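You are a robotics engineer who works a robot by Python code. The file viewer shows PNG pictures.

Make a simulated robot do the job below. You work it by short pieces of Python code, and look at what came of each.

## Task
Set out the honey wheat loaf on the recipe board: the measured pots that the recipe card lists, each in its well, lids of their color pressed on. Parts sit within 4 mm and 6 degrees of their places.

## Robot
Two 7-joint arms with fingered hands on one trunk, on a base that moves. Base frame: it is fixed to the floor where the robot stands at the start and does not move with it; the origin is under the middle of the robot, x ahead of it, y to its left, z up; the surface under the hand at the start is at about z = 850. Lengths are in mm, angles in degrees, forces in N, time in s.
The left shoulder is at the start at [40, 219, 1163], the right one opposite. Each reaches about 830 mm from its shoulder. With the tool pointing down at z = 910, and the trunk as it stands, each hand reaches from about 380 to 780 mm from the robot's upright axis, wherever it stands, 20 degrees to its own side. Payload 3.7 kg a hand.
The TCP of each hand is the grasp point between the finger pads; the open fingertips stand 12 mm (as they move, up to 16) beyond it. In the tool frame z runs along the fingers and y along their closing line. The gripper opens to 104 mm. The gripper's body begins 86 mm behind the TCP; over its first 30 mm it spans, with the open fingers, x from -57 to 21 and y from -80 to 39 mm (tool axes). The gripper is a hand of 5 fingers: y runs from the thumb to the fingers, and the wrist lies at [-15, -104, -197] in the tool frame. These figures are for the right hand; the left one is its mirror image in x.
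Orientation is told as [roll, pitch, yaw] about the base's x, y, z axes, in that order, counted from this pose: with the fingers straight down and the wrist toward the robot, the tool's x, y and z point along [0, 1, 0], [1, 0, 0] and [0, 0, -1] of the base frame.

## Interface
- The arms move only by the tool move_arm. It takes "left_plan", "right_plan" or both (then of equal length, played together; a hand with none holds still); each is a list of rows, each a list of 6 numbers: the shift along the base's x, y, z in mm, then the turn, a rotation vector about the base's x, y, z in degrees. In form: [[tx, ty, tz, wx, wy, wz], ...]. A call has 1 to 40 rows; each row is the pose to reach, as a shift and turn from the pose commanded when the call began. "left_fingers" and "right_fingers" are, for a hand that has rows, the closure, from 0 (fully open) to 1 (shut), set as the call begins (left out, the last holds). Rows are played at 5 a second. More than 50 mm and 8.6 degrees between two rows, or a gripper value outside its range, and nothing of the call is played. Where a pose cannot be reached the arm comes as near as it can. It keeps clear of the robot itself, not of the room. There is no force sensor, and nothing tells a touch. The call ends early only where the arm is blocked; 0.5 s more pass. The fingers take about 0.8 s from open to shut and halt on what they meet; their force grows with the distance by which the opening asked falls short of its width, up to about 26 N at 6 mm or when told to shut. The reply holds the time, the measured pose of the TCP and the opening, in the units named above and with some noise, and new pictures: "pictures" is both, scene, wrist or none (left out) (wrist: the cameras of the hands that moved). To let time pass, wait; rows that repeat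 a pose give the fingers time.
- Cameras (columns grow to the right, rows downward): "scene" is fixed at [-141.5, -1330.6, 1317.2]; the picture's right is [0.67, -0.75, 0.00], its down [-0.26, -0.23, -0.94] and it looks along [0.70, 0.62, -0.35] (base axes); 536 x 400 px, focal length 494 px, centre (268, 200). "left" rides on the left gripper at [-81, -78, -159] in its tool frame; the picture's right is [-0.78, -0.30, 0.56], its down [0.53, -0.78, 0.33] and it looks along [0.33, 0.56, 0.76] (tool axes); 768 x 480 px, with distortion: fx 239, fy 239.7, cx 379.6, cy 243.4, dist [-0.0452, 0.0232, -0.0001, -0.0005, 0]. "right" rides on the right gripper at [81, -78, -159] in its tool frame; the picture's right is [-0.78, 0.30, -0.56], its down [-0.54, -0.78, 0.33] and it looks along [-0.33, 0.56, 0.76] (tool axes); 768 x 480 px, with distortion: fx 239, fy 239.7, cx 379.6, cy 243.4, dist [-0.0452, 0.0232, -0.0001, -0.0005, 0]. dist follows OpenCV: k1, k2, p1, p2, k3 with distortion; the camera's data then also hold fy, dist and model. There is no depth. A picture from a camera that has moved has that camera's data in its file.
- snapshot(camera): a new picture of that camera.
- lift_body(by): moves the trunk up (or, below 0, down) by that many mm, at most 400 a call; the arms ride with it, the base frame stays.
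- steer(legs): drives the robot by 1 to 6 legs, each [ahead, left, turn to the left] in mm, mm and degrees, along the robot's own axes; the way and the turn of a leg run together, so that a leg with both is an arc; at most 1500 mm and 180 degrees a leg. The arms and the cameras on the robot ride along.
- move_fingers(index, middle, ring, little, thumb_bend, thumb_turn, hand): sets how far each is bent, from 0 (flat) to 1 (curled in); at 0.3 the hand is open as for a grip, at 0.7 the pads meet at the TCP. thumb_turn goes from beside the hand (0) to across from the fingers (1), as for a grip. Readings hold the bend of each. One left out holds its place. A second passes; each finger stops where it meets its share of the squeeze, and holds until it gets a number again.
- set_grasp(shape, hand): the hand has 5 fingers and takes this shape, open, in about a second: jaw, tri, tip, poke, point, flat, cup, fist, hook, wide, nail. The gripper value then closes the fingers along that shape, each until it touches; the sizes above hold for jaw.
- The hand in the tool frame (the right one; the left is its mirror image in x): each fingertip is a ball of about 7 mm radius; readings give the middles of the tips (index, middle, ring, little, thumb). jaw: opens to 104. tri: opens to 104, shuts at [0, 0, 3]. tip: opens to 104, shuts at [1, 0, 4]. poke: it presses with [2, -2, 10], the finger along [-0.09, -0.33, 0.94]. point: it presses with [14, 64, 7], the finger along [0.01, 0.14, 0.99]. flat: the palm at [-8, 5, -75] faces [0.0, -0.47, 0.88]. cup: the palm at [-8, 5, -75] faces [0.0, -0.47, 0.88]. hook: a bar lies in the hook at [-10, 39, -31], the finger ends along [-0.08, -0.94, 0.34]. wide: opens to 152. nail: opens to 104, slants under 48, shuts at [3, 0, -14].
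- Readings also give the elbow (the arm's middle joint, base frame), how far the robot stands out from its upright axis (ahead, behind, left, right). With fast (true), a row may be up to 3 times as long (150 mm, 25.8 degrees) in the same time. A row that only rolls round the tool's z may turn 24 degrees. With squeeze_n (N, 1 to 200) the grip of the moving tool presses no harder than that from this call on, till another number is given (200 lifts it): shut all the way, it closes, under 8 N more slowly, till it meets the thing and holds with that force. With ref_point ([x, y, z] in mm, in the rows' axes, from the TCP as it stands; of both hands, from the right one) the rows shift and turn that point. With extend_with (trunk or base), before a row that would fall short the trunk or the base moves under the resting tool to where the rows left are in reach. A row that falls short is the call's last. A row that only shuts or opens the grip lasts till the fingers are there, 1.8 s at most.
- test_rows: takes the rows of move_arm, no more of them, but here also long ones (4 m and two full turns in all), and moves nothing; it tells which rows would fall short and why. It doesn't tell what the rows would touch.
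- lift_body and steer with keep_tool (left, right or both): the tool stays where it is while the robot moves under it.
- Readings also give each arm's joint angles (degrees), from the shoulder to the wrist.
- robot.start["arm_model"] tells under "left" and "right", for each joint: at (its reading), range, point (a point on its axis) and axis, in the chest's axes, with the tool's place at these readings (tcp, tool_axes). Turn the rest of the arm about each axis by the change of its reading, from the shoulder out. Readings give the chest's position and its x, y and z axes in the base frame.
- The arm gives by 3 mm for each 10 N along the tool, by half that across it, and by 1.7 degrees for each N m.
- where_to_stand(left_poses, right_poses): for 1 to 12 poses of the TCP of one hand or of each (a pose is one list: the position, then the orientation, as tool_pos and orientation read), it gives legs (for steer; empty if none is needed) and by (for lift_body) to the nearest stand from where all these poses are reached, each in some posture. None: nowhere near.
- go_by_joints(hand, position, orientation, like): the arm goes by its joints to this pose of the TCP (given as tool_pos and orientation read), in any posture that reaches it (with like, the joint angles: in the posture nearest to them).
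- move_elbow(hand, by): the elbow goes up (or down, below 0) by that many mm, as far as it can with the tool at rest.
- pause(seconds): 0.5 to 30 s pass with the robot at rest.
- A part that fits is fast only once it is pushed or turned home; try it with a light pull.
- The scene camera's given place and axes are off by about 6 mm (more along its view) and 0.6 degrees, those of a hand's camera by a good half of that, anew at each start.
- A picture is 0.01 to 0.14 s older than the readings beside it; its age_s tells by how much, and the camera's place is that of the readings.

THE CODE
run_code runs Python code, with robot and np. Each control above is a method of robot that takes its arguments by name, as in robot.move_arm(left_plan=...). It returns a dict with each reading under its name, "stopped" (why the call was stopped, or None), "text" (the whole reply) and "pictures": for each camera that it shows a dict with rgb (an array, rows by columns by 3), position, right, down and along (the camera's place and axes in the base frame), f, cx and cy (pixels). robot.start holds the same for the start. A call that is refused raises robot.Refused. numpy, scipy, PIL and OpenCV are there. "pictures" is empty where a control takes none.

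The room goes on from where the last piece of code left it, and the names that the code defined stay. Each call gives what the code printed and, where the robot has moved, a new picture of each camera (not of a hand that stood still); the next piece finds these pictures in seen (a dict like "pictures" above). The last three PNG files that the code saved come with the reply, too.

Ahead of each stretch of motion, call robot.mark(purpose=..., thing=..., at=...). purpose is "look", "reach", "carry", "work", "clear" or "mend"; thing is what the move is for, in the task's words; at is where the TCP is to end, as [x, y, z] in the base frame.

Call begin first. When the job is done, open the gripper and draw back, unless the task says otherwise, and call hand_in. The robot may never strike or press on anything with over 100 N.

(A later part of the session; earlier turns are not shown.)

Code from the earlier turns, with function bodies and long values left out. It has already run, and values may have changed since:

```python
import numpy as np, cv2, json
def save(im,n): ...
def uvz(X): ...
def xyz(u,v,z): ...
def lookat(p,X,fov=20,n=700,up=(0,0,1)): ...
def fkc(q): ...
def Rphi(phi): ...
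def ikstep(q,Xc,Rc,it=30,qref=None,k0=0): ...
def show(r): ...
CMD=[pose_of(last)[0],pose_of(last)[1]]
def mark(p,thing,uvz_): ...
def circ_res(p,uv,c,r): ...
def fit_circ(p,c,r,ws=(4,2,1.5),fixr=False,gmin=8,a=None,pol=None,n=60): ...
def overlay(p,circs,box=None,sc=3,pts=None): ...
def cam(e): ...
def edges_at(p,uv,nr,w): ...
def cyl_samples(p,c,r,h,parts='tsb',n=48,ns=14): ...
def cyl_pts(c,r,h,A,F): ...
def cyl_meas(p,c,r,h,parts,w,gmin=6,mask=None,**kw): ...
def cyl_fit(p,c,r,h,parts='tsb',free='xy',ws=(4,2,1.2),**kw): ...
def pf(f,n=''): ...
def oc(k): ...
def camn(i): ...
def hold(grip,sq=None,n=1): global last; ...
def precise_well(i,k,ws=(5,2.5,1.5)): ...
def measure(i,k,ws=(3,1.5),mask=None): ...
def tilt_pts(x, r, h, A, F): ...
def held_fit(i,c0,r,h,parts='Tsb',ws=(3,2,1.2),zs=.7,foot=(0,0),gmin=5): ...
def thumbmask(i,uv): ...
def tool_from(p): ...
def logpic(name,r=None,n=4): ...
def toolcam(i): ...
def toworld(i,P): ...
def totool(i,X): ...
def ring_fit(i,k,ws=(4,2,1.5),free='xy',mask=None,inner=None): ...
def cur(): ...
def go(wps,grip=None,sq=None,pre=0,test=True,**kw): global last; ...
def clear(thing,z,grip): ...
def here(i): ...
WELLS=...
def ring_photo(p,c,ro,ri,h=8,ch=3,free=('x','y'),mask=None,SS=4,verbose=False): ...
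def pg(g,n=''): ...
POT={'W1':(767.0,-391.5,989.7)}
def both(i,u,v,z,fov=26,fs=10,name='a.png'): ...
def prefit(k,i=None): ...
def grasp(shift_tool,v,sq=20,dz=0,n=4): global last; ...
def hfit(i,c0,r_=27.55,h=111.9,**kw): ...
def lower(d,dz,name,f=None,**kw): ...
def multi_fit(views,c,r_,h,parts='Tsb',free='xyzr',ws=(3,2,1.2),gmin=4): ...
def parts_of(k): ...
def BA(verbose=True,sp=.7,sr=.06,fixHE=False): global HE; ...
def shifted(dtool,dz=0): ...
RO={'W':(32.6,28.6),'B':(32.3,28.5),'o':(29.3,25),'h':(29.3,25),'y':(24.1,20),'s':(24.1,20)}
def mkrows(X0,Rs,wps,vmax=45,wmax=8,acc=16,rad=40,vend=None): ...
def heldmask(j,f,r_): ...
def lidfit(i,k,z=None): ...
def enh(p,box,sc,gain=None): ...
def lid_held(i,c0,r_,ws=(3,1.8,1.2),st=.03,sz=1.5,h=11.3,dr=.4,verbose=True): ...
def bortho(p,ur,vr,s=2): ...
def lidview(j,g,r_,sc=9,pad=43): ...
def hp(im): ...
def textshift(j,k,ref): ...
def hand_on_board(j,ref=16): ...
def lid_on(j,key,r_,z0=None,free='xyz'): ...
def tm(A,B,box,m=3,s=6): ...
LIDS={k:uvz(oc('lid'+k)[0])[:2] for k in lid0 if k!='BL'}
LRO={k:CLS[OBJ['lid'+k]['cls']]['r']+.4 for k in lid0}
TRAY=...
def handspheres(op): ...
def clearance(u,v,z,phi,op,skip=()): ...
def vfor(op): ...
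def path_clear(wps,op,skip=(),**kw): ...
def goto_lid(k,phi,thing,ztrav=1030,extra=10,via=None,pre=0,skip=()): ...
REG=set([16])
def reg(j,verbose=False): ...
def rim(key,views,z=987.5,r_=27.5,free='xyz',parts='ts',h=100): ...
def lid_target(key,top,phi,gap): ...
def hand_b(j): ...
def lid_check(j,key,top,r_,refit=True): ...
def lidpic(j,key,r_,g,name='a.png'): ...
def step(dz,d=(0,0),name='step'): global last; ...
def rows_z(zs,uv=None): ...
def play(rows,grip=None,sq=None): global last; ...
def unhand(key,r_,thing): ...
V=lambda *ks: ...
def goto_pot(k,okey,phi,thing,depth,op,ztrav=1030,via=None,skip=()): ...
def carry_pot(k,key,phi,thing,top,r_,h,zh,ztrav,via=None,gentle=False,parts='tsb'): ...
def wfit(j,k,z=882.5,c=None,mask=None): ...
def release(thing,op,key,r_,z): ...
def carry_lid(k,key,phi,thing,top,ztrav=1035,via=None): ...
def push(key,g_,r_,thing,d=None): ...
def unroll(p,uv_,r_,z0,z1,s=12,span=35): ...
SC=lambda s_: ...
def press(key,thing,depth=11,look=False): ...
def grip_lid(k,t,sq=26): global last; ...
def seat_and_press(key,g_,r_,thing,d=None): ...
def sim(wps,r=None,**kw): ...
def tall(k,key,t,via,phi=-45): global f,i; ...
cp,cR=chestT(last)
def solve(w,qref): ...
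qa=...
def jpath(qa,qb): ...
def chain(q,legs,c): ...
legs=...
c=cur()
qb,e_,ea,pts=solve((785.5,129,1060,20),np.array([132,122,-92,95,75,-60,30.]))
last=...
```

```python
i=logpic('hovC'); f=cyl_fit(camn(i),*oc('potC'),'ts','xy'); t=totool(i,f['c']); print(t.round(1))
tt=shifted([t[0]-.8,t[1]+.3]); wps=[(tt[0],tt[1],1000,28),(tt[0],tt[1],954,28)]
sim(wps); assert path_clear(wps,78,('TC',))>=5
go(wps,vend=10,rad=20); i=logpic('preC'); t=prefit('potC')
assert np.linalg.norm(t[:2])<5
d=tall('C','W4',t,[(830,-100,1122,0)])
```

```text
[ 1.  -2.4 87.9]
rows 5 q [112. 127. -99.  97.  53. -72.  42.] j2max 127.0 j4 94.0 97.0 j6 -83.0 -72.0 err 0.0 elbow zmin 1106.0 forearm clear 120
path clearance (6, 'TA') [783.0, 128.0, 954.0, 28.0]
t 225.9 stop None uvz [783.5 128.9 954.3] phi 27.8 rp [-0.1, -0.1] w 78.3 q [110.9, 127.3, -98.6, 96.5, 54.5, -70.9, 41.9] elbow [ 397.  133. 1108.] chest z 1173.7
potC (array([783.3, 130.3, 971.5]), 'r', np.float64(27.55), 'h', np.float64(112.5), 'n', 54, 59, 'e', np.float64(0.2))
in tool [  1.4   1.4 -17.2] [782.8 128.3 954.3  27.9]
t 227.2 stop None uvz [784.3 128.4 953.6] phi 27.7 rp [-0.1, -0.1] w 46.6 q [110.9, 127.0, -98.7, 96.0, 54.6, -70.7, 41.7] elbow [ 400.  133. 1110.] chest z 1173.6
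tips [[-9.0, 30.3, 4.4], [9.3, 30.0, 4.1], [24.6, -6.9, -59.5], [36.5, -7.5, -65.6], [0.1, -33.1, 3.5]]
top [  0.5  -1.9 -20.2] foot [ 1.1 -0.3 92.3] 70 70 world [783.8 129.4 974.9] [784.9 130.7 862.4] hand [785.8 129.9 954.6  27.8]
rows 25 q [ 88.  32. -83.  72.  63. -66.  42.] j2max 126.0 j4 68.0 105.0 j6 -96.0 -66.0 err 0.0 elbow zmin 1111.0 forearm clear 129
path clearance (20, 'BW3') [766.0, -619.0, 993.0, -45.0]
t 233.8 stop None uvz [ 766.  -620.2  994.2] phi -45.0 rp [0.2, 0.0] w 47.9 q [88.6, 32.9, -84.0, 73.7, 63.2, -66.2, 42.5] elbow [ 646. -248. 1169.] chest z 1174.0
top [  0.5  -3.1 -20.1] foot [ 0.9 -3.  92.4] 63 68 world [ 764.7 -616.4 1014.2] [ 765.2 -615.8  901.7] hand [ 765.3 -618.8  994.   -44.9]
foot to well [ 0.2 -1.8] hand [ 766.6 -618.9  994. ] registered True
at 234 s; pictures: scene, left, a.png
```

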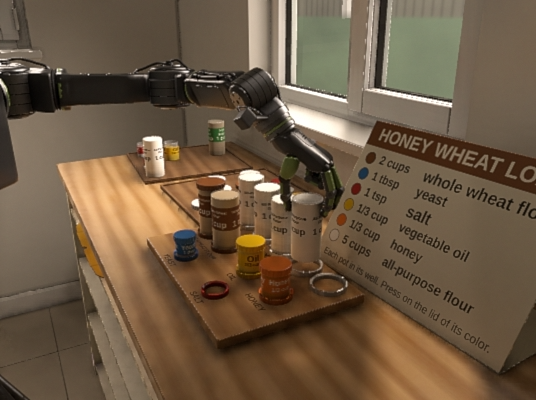

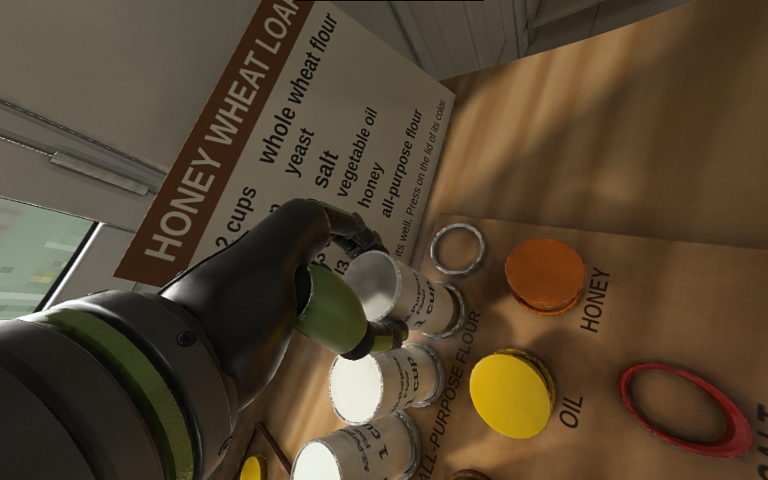

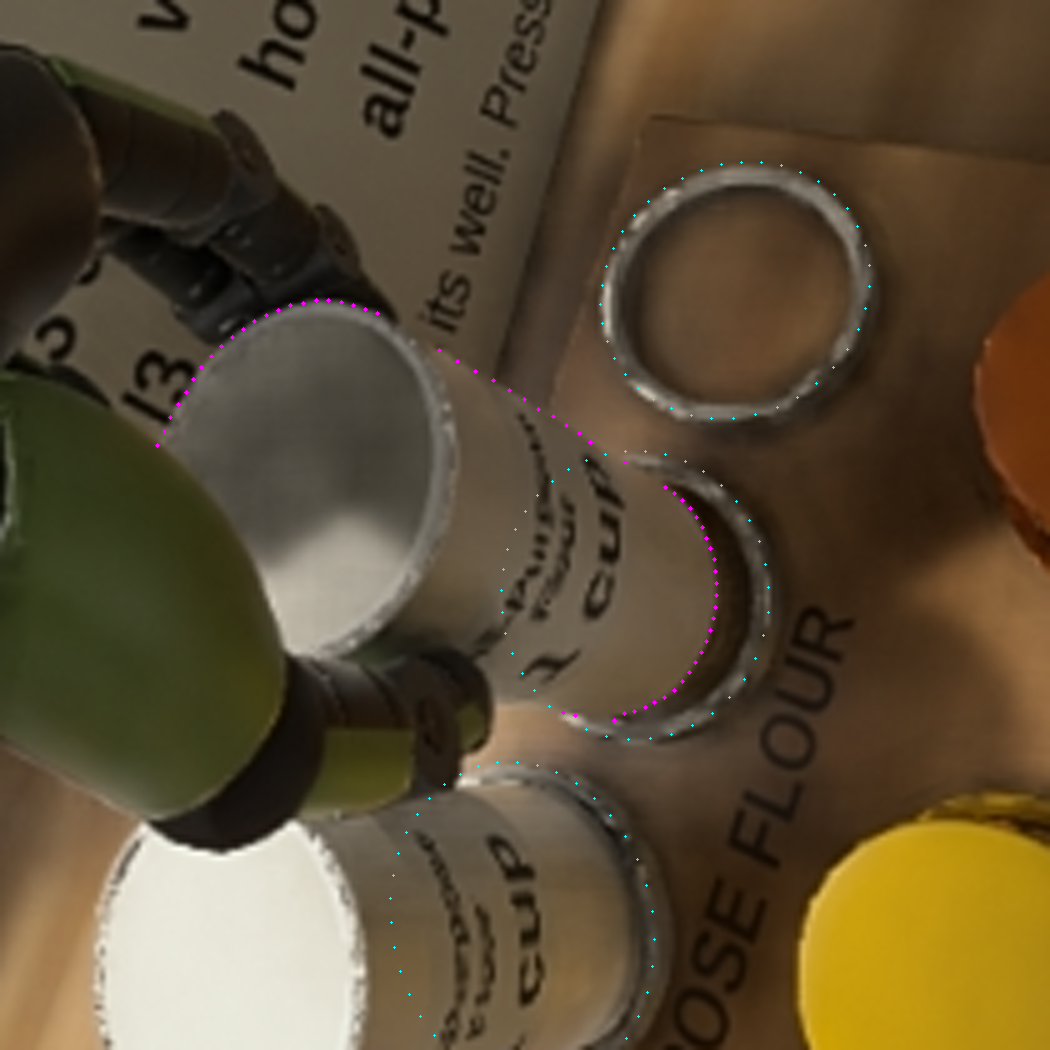

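```python
i=lower((-.6,-1.5),-25.2,'setW4'); reg(i); print(hand_b(i).round(1)); both(i,*WELLS['W4'],900)
print([(ph,clearance(703.5,196.5,889,ph,58,('Tsalt1',))) for ph in range(0,70,10)])
```

```text
t 235.3 stop None uvz [ 765.1 -621.   967.2] phi -45.0 rp [0.2, -0.1] w 46.5 q [86.4, 32.9, -85.5, 73.7, 61.5, -63.4, 44.0] elbow [ 648. -248. 1161.] chest z 1175.3
hand [ 764.9 -621.2  969.2  -44.9] cmd [ 765.7 -620.8  967.8]
[ 765.9 -619.9  969.3]
[(0, (40, 'Toil1')), (10, (35, 'Toil1')), (20, (26, 'TA')), (30, (17, 'TA')), (40, (7, 'TA')), (50, (-2, 'TA')), (60, (-10, 'TA'))]
at 235 s; pictures: scene, left, a.png
```

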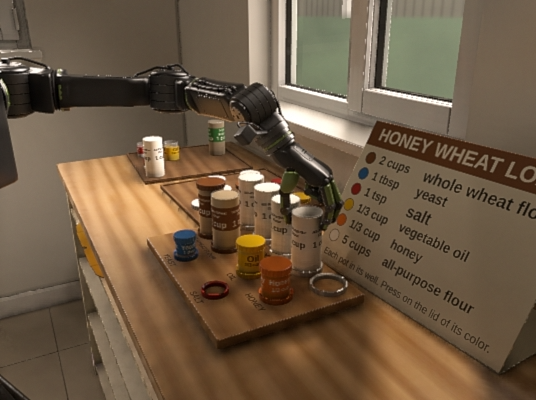

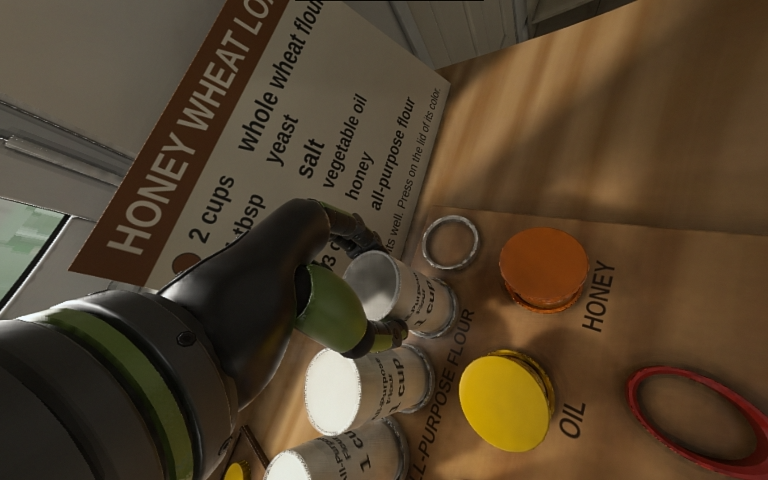

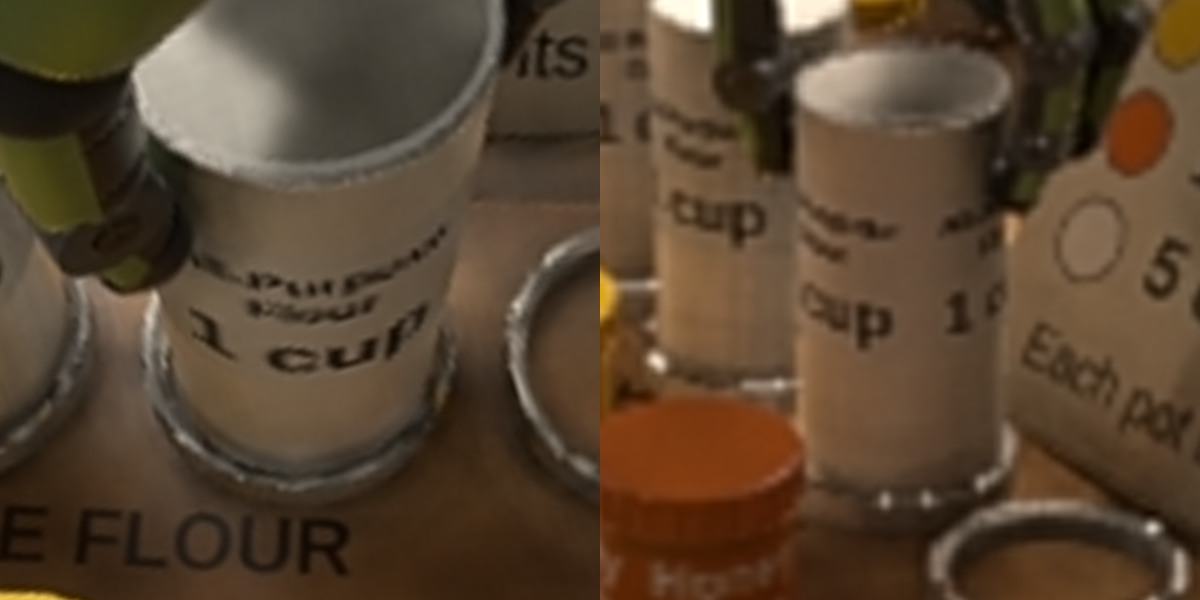

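```python
import inspect
print(cur())
```

```text
[ 765.72222566 -620.81103258  967.8         -45.        ]
at 235 s; pictures: none, as the robot has not moved
```

```python
j=release('all-purpose flour pot',75,'W4',27.5,987)
print(POT)
both(j,765,-618,960)
sim([(765.7,-620.8,1030,-45),(800,-100,1035,0),(694.7,116.5,1030,20),(694.7,116.5,954,20)],rad=35)
print(TRAY.keys())
```

```text
t 236.6 stop None uvz [ 765.8 -620.7  967.5] phi -45.0 rp [0.2, 0.0] w 75.2 q [86.4, 32.8, -85.5, 73.6, 61.5, -63.4, 44.0] elbow [ 648. -248. 1161.] chest z 1175.3
tips [[-9.2, 45.7, 3.5], [8.6, 45.0, 3.4], [24.4, -6.6, -55.9], [36.5, -8.4, -62.0], [1.2, -45.7, 3.4]]
rim (array([ 766. , -617.7,  987. ]), 'r', 27.5, 'h', 100, 'n', 35, 38, 'e', np.float64(0.21))
{'W1': (768.6, -388.9, 987), 'yeast': (587.2, -463.2, 916.8), 'Br1': (674.8, -387.7, 987), 'Br2': (674.2, -464.6, 987), 'W2': (767.5, -465, 987), 'honey': (670.456924713274, -675.3004715557513, 932.4), 'oil': (671.6670488247311, -578.6952321958543, 932.4), 'W3': (766.6294492201637, -541.1403379057344, 987), 'W4': (766.0032700417628, -617.7156129930306, 987)}
rows 22 q [101. 143. -95. 113.  62. -64.  37.] j2max 143.0 j4 73.0 117.0 j6 -79.0 -64.0 err 0.0 elbow zmin 1129.0 forearm clear 125
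dict_keys(['A', 'G', 'oil1', 'salt1', 'salt2'])
at 237 s; pictures: scene, left, a.png
```

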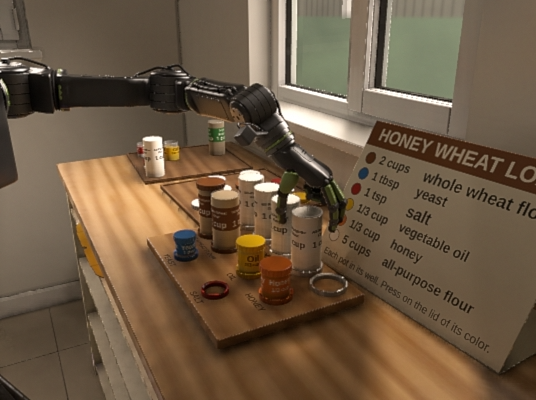

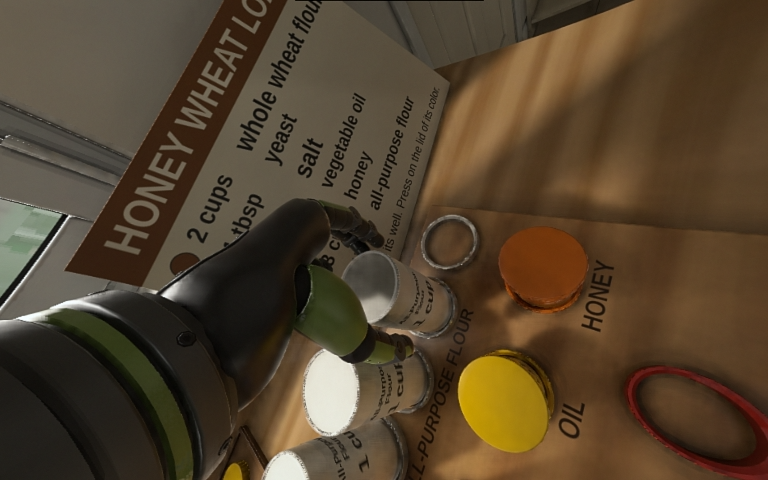

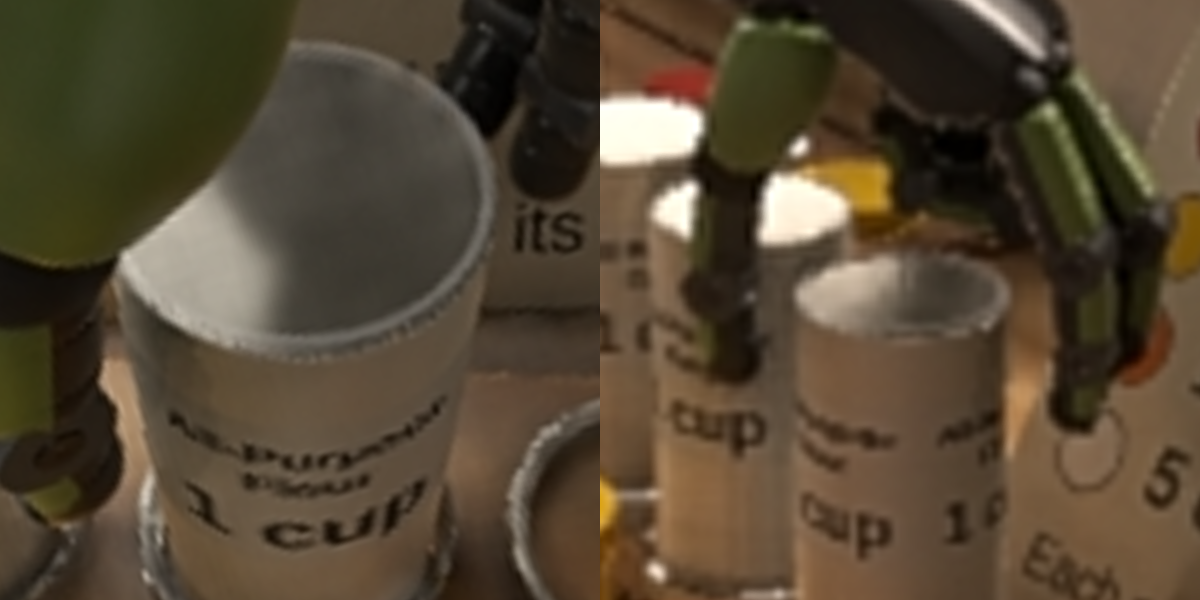

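```python
o=uvz(oc('potA')[0]); print(o, TRAY)
for phi in (-20,0,10,20,30,40):
    print(phi, clearance(o[0],o[1],o[2]-17.5,phi,76,('TA',)))
sim([(765.7,-620.8,1030,-45),(800,-100,1035,0),(694.7,116.5,1030,20),(694.7,116.5,954,20),(694.7,116.5,1122,20),(820,-100,1122,0),(764.4,-693.5,1122,-48),(764.4,-693.5,968,-48)],rad=35)
```

```text
[694.74433338 116.4945081  971.50699276] {'A': (694.7, 116.5, 27.5, 972), 'G': (955.3, 251.5, 27.5, 972), 'oil1': (np.float64(795.248905865491), np.float64(263.75451681172825), 24, 917), 'salt1': (703, 197, 19, 902), 'salt2': (712, 347, 19, 902)}
-20 (72, 'Tsalt1')
0 (71, 'Tsalt1')
10 (65, 'Tsalt1')
20 (60, 'Tsalt1')
30 (54, 'Tsalt1')
40 (50, 'Tsalt1')
rows 46 q [ 79.  15. -65.  51.  51. -67.  28.] j2max 143.0 j4 45.0 117.0 j6 -98.0 -65.0 err 0.0 elbow zmin 1123.0 forearm clear 86
at 237 s; pictures: none, as the robot has not moved
```

```python
i,f,t=goto_pot('A','potA',20,'all-purpose flour pot',17.5,76,via=[(800,-100,1035,0)],skip=('BW4',))
save(lookat(camn(i),f['c']-[0,0,40],50,700)['rgb'],'a.png')
```

```text
rows 22 q [101. 143. -95. 113.  62. -64.  37.] j2max 143.0 j4 73.0 117.0 j6 -79.0 -64.0 err 0.0 elbow zmin 1129.0 forearm clear 125
path clearance (20, 'BW3') [766.0, -620.0, 1004.0, -45.0]
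t 242.2 stop None uvz [695.9 118.3 954.1] phi 20.1 rp [-0.2, 0.0] w 75.6 q [101.0, 143.0, -94.5, 112.9, 61.8, -64.5, 36.4] elbow [ 300.  140. 1131.] chest z 1174.6
A (array([694.5, 117.7, 971.5]), 'r', np.float64(27.55), 'h', np.float64(112.5), 'n', 44, 58, 'e', np.float64(0.24))
in tool [  0.1  -0.5 -15.8] [695.  117.7 955.7  20. ]
at 242 s; pictures: scene, left, a.png
```

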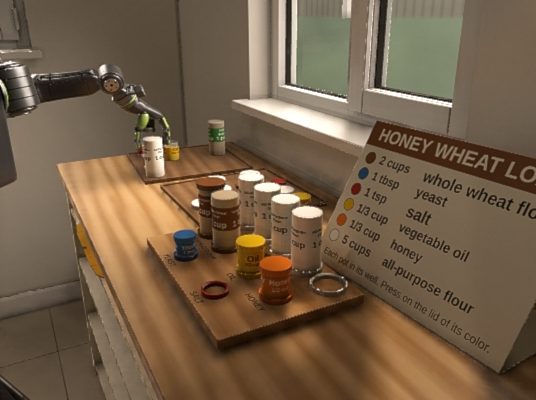

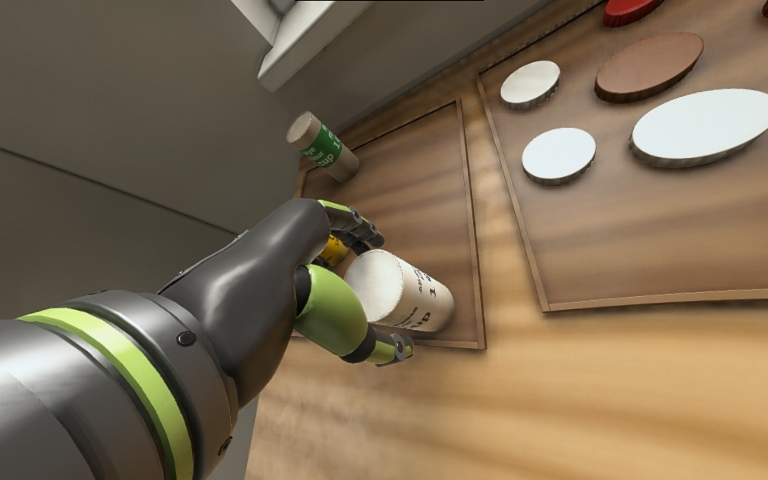

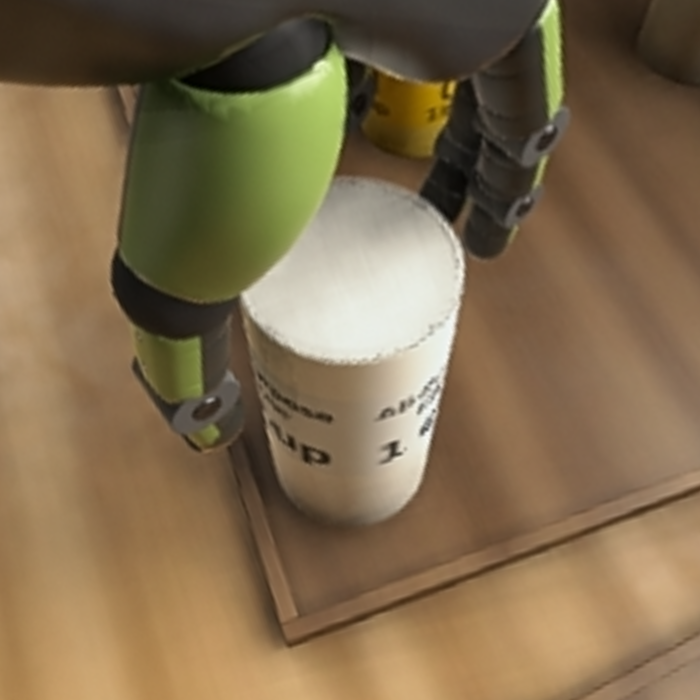

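```python
d=tall('A','W5',t,[(820,-100,1122,0)],phi=-48)
```

```text
t 243.5 stop None uvz [695.8 118.3 953.9] phi 20.1 rp [-0.2, 0.1] w 46.7 q [101.0, 143.0, -94.5, 112.9, 61.9, -64.5, 36.4] elbow [ 300.  140. 1131.] chest z 1174.6
tips [[-9.3, 31.3, 4.4], [9.1, 31.5, 4.1], [25.0, -6.7, -61.3], [36.3, -8.2, -67.2], [-0.6, -32.5, 4.0]]
top [ -0.7  -2.2 -20.4] foot [ 0.5  0.2 92.1] 71 71 world [693.2 116.3 975.9] [694.9 118.1 863.4] hand [695.  117.7 955.5  20. ]
rows 27 q [ 82.  14. -65.  48.  52. -68.  27.] j2max 143.0 j4 43.0 114.0 j6 -98.0 -67.0 err 0.0 elbow zmin 1132.0 forearm clear 102
path clearance (16, 'BW4') [766.0, -695.0, 993.0, -48.0]
t 250.5 stop None uvz [ 766.4 -695.5  992.6] phi -48.1 rp [0.0, -0.1] w 47.6 q [80.6, 15.5, -64.4, 51.4, 51.6, -68.2, 27.6] elbow [ 611. -334. 1138.] chest z 1179.4
top [  1.2  -1.  -17.9] foot [-0.7 -0.4 94.6] 68 73 world [ 767.8 -692.8 1011.5] [ 766.8 -694.9  899. ] hand [ 765.6 -695.1  993.3  -48.2]
foot to well [-2.5  1.5] hand [ 767.6 -694.4  993.6] registered True
at 251 s; pictures: scene, left, a.png
```

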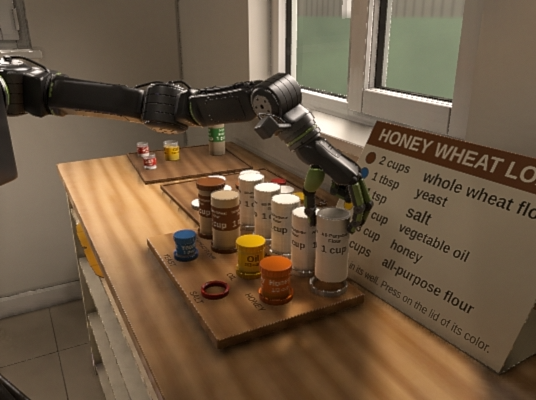

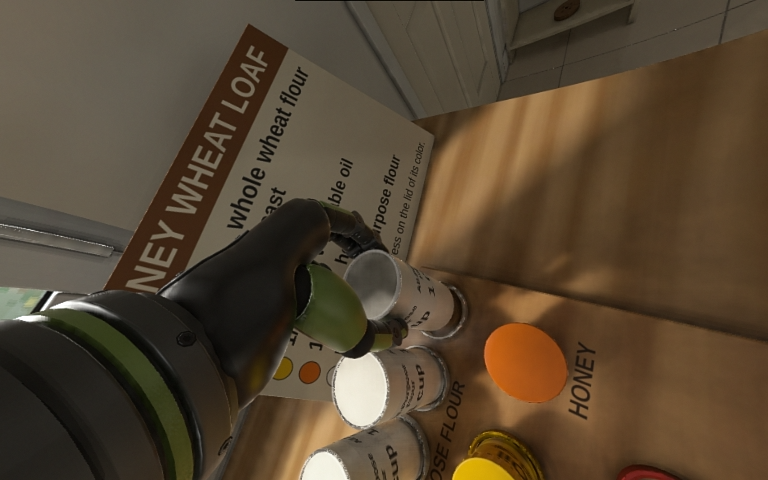

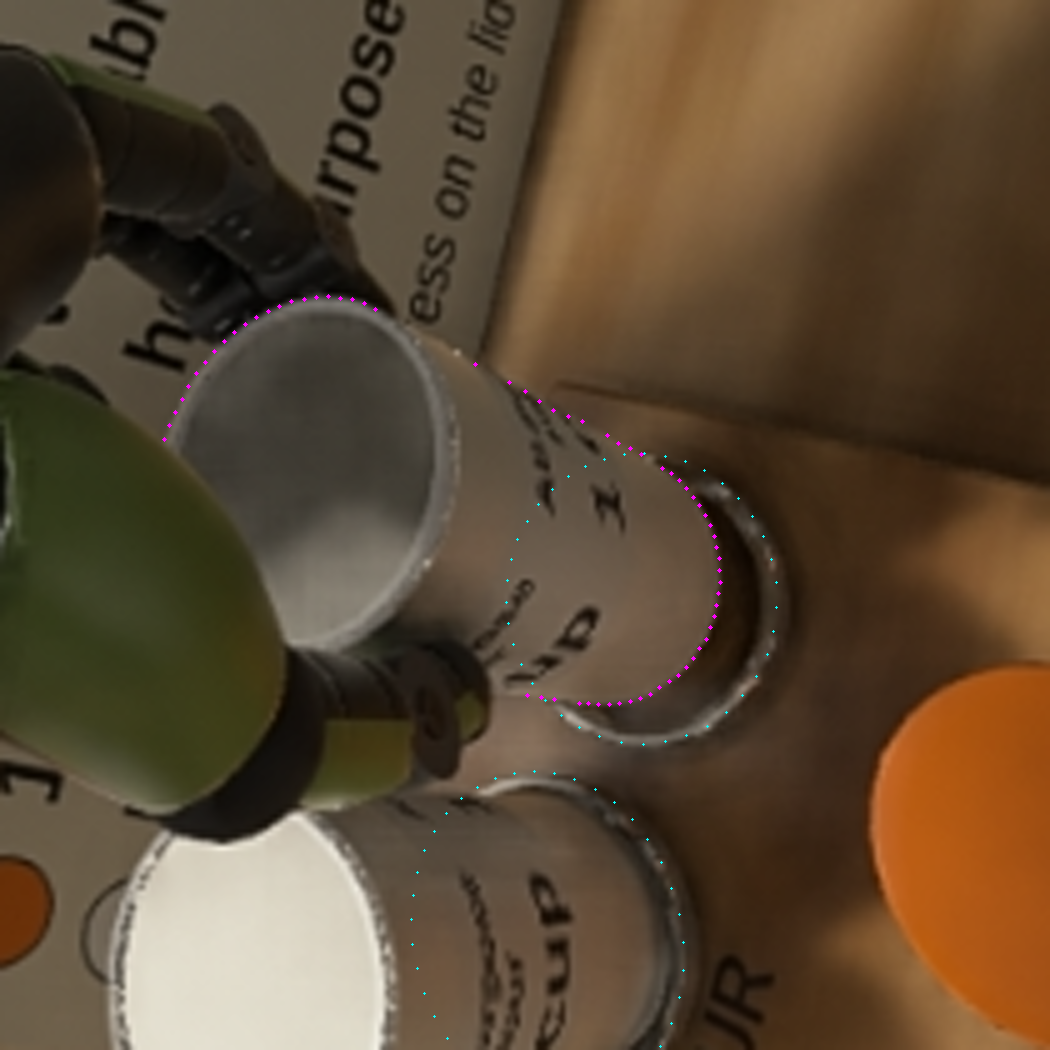

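```python
i=lower(d*0.9,-25.2,'setW5'); reg(i)
f2=hfit(i,f['top'],27.55,112.5,parts='ts',zs=.3)
both(i,764.4,-693.5,900)
```

```text
t 251.7 stop None uvz [ 764.4 -693.6  969.6] phi -48.2 rp [-0.1, -0.2] w 47.7 q [78.1, 16.0, -64.6, 52.4, 50.3, -66.3, 28.5] elbow [ 610. -327. 1130.] chest z 1179.4
hand [ 763.8 -691.7  969.3  -48.1] cmd [ 764.1 -693.3  967.8]
top [  1.1  -0.4 -17.7] foot [ 2.4 -1.8 94.8] 30 40 world [ 765.9 -691.6  987.6] [ 766.2 -690.   875.1] hand [ 763.8 -691.7  969.3  -48.1]
at 252 s; pictures: scene, left, a.png
```

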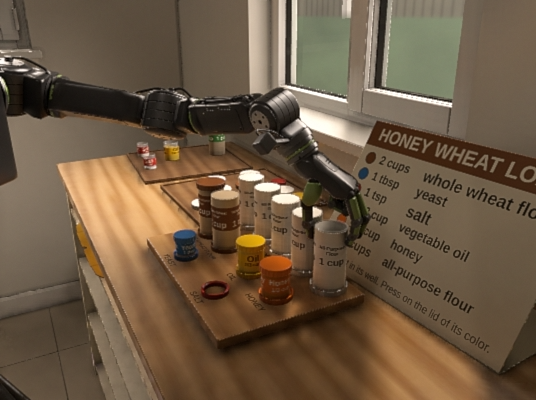

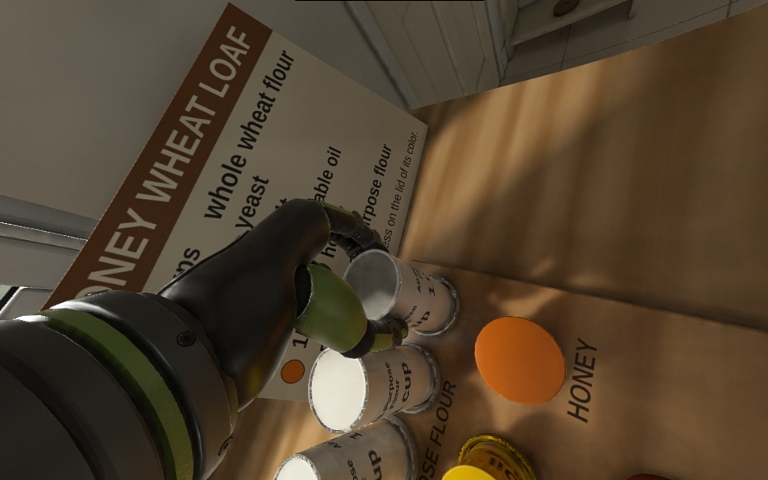

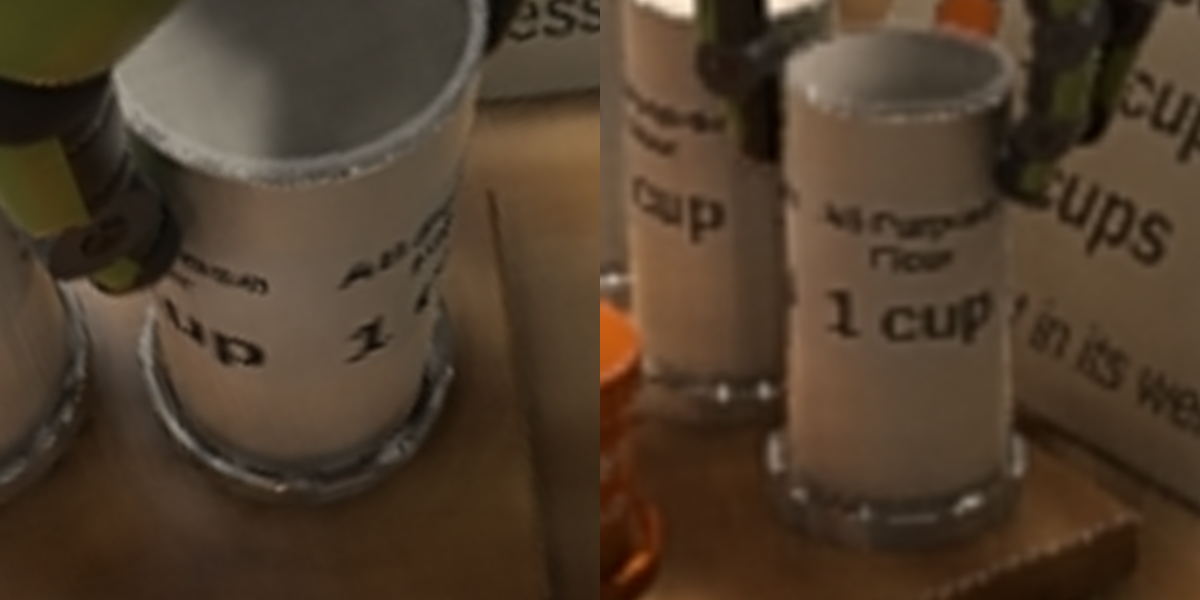

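```python
j=release('all-purpose flour pot',75,'W5',27.5,987)
print(POT['W5'])
o=uvz(oc('ssalt1')[0]); print(o,oc('ssalt1')[1:])
for phi in (-20,-10,0,10,20,30,40):
    print(phi, clearance(o[0],o[1],o[2]-13,phi,58,('Tsalt1',)))
c=cur()
for phi in (10,20,30):
    sim([(c[0],c[1],1030,c[3]),(800,-100,1035,0),(o[0],o[1],1030,phi),(o[0],o[1],o[2]-13,phi)],rad=35)
    sim([(c[0],c[1],1030,c[3]),(800,-100,1035,0),(o[0],o[1],1030,phi),(o[0],o[1],o[2]-13,phi),(o[0],o[1],1045,phi),(790,-100,1045,0),(585,-614.5,1045,-60),(585,-614.5,904,-60)],rad=35)
```

```text
t 253.0 stop None uvz [ 763.7 -692.3  968. ] phi -48.1 rp [0.1, 0.0] w 77.3 q [78.0, 16.1, -64.7, 52.6, 50.2, -66.6, 28.6] elbow [ 610. -328. 1125.] chest z 1179.4
tips [[-9.1, 45.1, 3.8], [8.0, 45.2, 3.4], [25.1, -8.3, -56.8], [35.0, -7.9, -63.6], [-0.6, -45.7, 3.3]]
rim (array([ 765.2, -692.3,  987. ]), 'r', 27.5, 'h', 100, 'n', 25, 33, 'e', np.float64(0.15))
(765.2378500344914, -692.3445162632647, 987)
[703.5       196.5       901.9495621] (np.float64(18.963768582739394), np.float64(42.87417099701145))
-20 (39, 'Toil1')
-10 (42, 'Toil1')
0 (40, 'Toil1')
10 (35, 'Toil1')
20 (32, 'Toil1')
30 (32, 'Toil1')
40 (32, 'Toil1')
rows 26 q [  86.  138. -108.   91.   88.  -33.    7.] j2max 142.0 j4 52.0 116.0 j6 -88.0 -33.0 err 0.0 elbow zmin 1131.0 forearm clear 94
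rows 51 q [ 57.  28. -62. 104.  37. -80.  46.] j2max 143.0 j4 52.0 130.0 j6 -101.0 -35.0 err 0.0 elbow zmin 1029.0 forearm clear 40
rows 26 q [  82.  137. -108.   94.   74.  -32.   32.] j2max 143.0 j4 52.0 116.0 j6 -88.0 -32.0 err 0.0 elbow zmin 1131.0 forearm clear 94
rows 51 q [ 57.  29. -63. 104.  37. -80.  46.] j2max 143.0 j4 52.0 130.0 j6 -101.0 -34.0 err 0.0 elbow zmin 1032.0 forearm clear 40
rows 26 q [  80.  136. -108.   97.   63.  -36.   53.] j2max 142.0 j4 52.0 116.0 j6 -88.0 -36.0 err 0.0 elbow zmin 1131.0 forearm clear 94
rows 51 q [ 58.  29. -63. 104.  37. -79.  46.] j2max 143.0 j4 52.0 130.0 j6 -100.0 -38.0 err 0.0 elbow zmin 1033.0 forearm clear 41
at 253 s; pictures: scene, left
```

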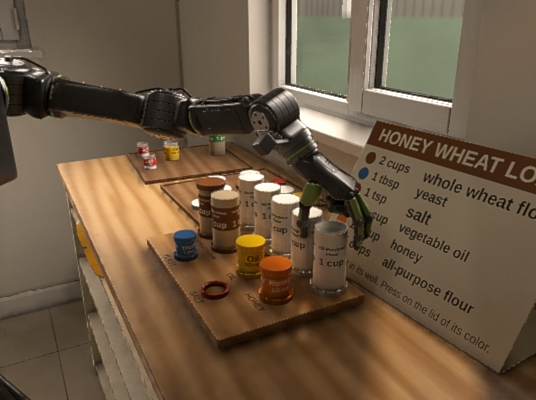

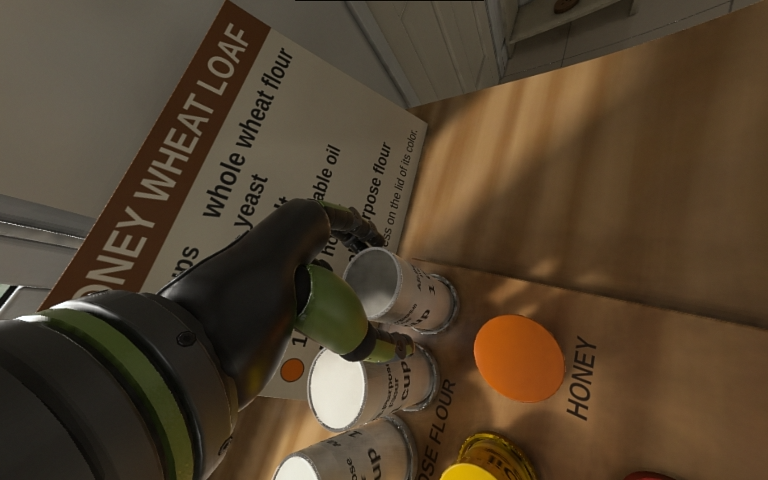

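```python
i,f,t=goto_pot('salt1','ssalt1',20,'salt pot',13,58,via=[(800,-100,1035,0)],skip=('BW5',))
save(lookat(camn(i),f['c']-[0,0,15],36,700)['rgb'],'a.png')
```

```text
rows 26 q [  82.  137. -108.   94.   74.  -32.   32.] j2max 143.0 j4 52.0 116.0 j6 -88.0 -32.0 err 0.0 elbow zmin 1131.0 forearm clear 94
path clearance (17, 'BW4') [764.0, -693.0, 1004.0, -48.0]
t 259.6 stop None uvz [703.4 198.  888.8] phi 20.0 rp [0.0, 0.1] w 57.7 q [83.9, 137.6, -107.7, 94.2, 73.8, -34.0, 30.7] elbow [ 332.  144. 1196.] chest z 1177.6
salt1 (array([702.6, 198.3, 901.9]), 'r', np.float64(18.96), 'h', np.float64(42.9), 'n', 40, 63, 'e', np.float64(0.37))
in tool [  2.5  -0.  -11.8] [703.4 196.  890.1  19.9]
at 260 s; pictures: scene, left, a.png
```

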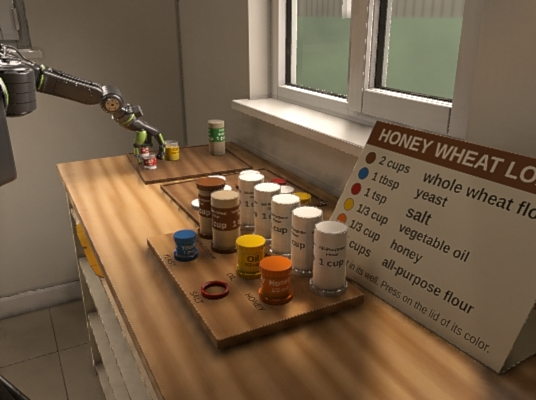

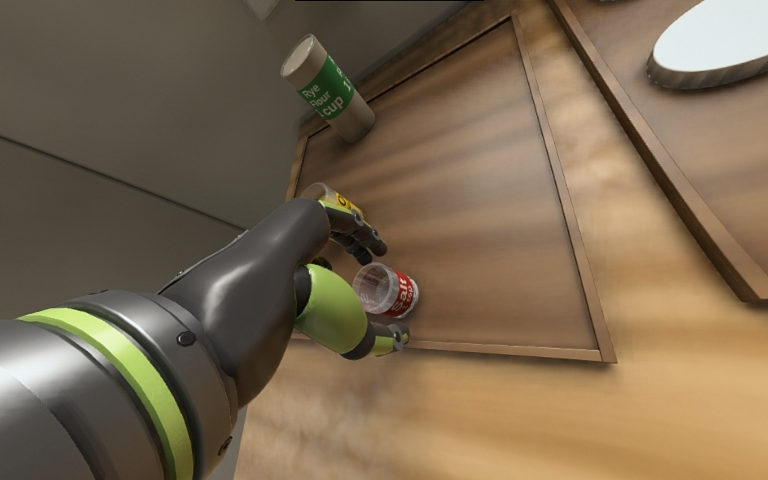

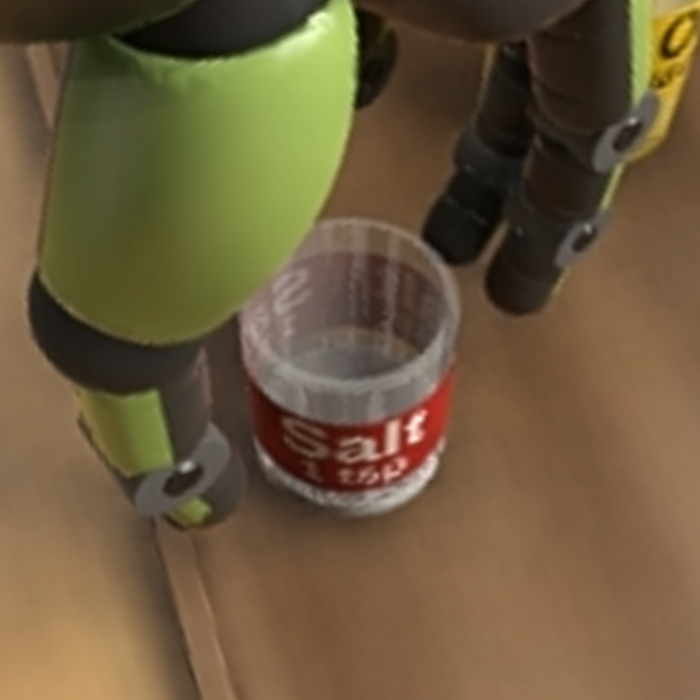

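```python
grasp([t[0]-.8,t[1]+.3],.707,12); ig=logpic('gripsalt1')
f=hfit(ig,[.5,0,-13],18.96,43,parts='tsb',zs=.3); print(last['left_width'])
assert 28<last['left_width']<38
i,f=carry_pot('salt1','salt',-60,'salt pot',f['top'],18.96,43,926,1045,via=[(790,-100,1045,0)])
d=np.array(WELLS['salt'])-f['fw'][:2]; print('foot to well',d.round(1),'hand',hand_b(i).round(1),'registered',i in REG)
print(RO)
```

```text
t 260.9 stop None uvz [703.5 196.8 889.1] phi 20.0 rp [0.0, 0.1] w 33.2 q [83.9, 137.5, -107.6, 93.8, 74.2, -33.9, 30.3] elbow [ 332.  143. 1197.] chest z 1177.6
tips [[-8.4, 22.1, 3.5], [9.1, 23.1, 3.0], [25.0, -6.9, -61.1], [35.4, -7.2, -66.8], [0.6, -22.5, 2.6]]
top [  1.9   1.2 -13.2] foot [ 1.2  0.3 29.8] 54 55 world [704.1 200.  902. ] [703.4 199.2 859. ] hand [703.6 197.9 888.7  19.9]
33.2
rows 27 q [ 61.  28. -63. 104.  40. -82.  47.] j2max 143.0 j4 95.0 129.0 j6 -100.0 -36.0 err 0.0 elbow zmin 1045.0 forearm clear 51
path clearance (38, 'Bhoney') [583.0, -614.0, 926.0, -60.0]
t 267.2 stop None uvz [ 584.1 -615.5  925.9] phi -60.2 rp [0.0, -0.3] w 30.9 q [62.3, 30.1, -65.8, 104.9, 40.9, -79.4, 48.5] elbow [ 623. -240. 1056.] chest z 1182.4
top [  1.9  -0.6 -13.3] foot [ 0.8 -0.8 29.7] 56 60 world [ 585.3 -613.7  939.6] [ 584.4 -614.2  896.6] hand [ 583.3 -615.9  926.1  -60.3]
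foot to well [ 0.6 -0.3] hand [ 584.  -615.2  926.3] registered True
{'W': (32.6, 28.6), 'B': (32.3, 28.5), 'o': (29.3, 25), 'h': (29.3, 25), 'y': (24.1, 20), 's': (24.1, 20)}
at 267 s; pictures: scene, left
```

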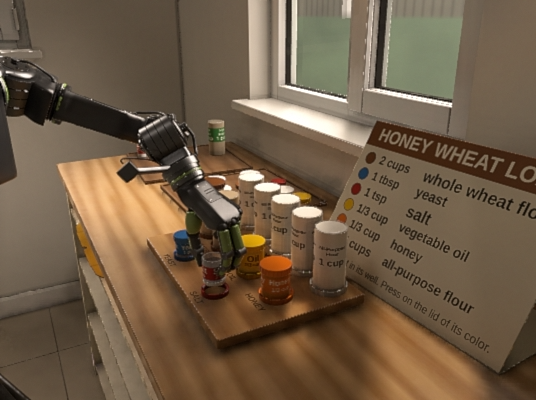

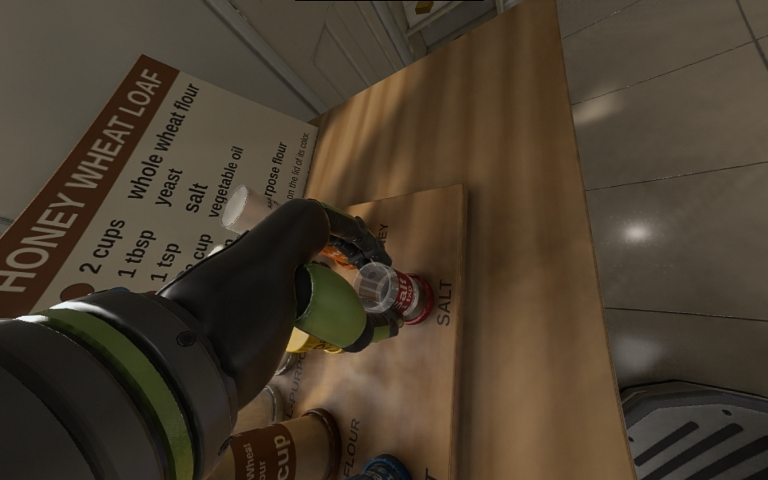

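```python
save(overlay(camn(i),[(xyz(*WELLS['salt'],882.5),24.1)],(340,240,470,350),8,f['uv']),'a.png')
```

```text
at 267 s; pictures: a.png
```

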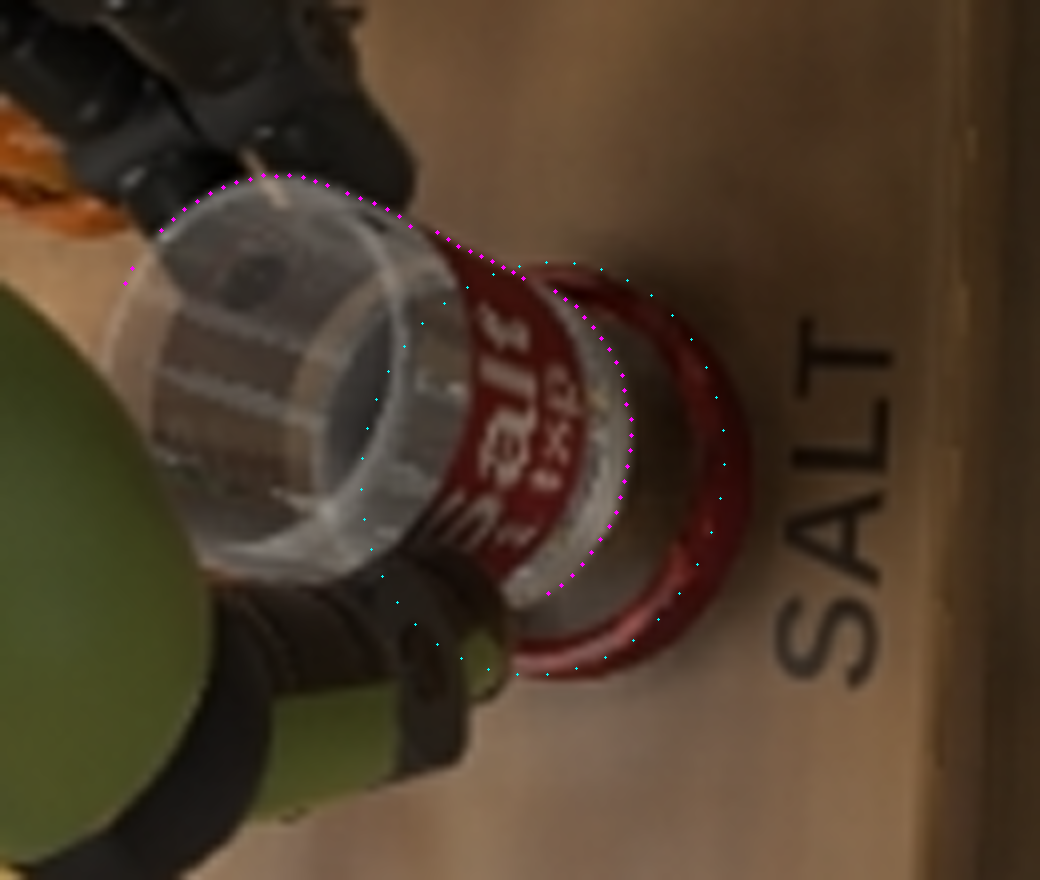

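```python
i=lower(d,-23.2,'setsalt'); reg(i)
f2=hfit(i,f['top'],18.96,43,parts='ts',zs=.3)
both(i,585,-614.5,885,fov=22,fs=9)
```

```text
t 268.5 stop None uvz [ 583.6 -616.   903.4] phi -60.1 rp [0.0, -0.3] w 31.6 q [61.1, 30.3, -68.1, 103.8, 39.1, -76.4, 49.4] elbow [ 621. -235. 1050.] chest z 1180.3
hand [ 584.8 -616.2  904.   -60.2] cmd [ 583.3 -614.7  902.8]
top [  1.3  -0.8 -13.3] foot [ 2.5  1.4 29.7] 40 41 world [ 584.9 -615.   917.1] [ 587.1 -616.5  874.1] hand [ 584.8 -616.2  904.   -60.2]
at 268 s; pictures: scene, left, a.png
```

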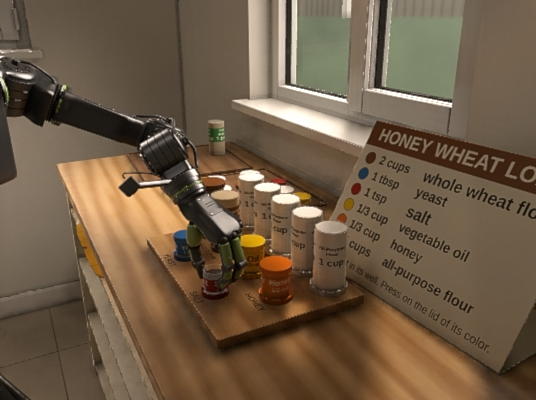

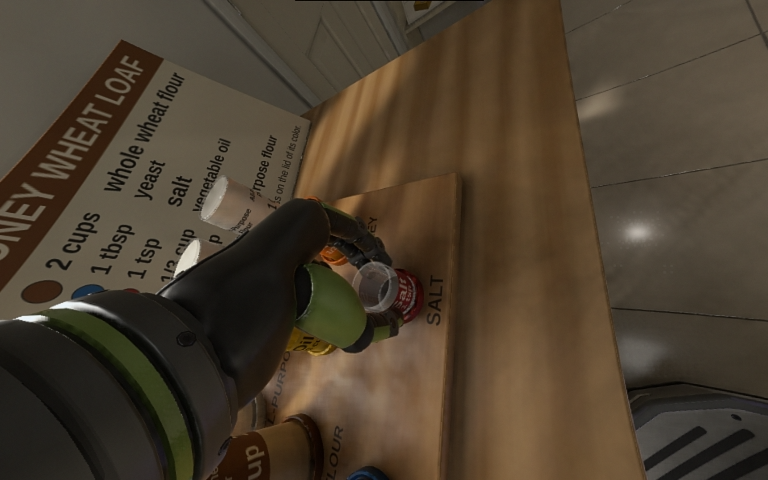

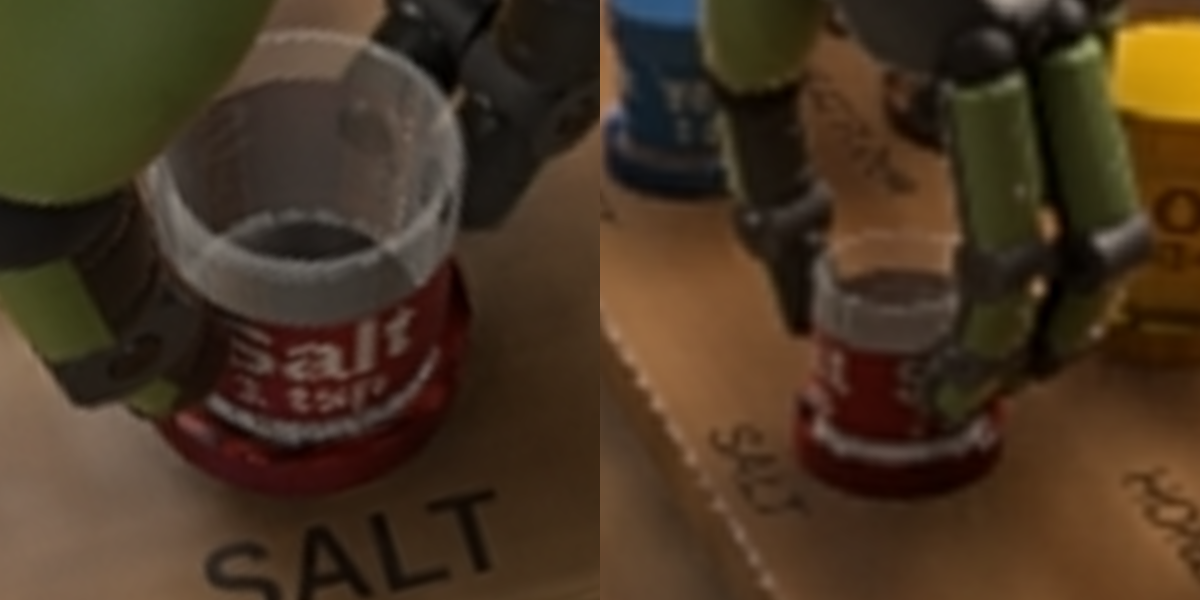

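```python
j=release('salt pot',58,'salt',19,917)
print(POT['salt'])
print(LIDS); print(LRO)
```

```text
t 270.6 stop None uvz [ 582.1 -615.8  903.4] phi -60.2 rp [0.0, -0.3] w 58.3 q [60.9, 30.7, -68.0, 104.3, 39.1, -76.5, 49.5] elbow [ 618. -234. 1054.] chest z 1180.4
tips [[-9.2, 36.3, 4.3], [8.8, 35.7, 4.1], [25.5, -7.0, -54.9], [35.8, -8.7, -62.4], [1.1, -36.9, 3.4]]
rim (array([ 585.5, -614.7,  917. ]), 'r', 19, 'h', 32, 'n', 36, 41, 'e', np.float64(0.18))
(585.5192021710182, -614.727536825819, 917)
{'W1': array([ 727.43026724, -197.20770053]), 'W2': array([826.66745412, -37.03077968]), 'W3': array([ 807.37265147, -117.447904  ]), 'G': array([ 807.31706423, -197.29364423]), 'B2': array([ 887.31770246, -117.64901895]), 'R1': array([ 887.22900404, -197.26836339]), 'W4': array([937.94589845, -39.26980362]), 'R2': array([ 977.95463123, -140.5505833 ]), 'W5': array([ 952.60042562, -209.39101021]), 'Y2': array([ 967.02573319, -276.96454766])}
{'Y1': np.float64(26.494007813303337), 'B1': np.float64(30.021239614603676), 'W1': np.float64(30.021239614603676), 'BL': np.float64(21.410319237724405), 'W2': np.float64(30.021239614603676), 'W3': np.float64(30.021239614603676), 'G': np.float64(30.021239614603676), 'O': np.float64(26.494007813303337), 'B2': np.float64(30.021239614603676), 'R1': np.float64(21.410319237724405), 'W4': np.float64(30.021239614603676), 'R2': np.float64(21.410319237724405), 'W5': np.float64(30.021239614603676), 'Y2': np.float64(26.494007813303337)}
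at 271 s; pictures: scene, left
```

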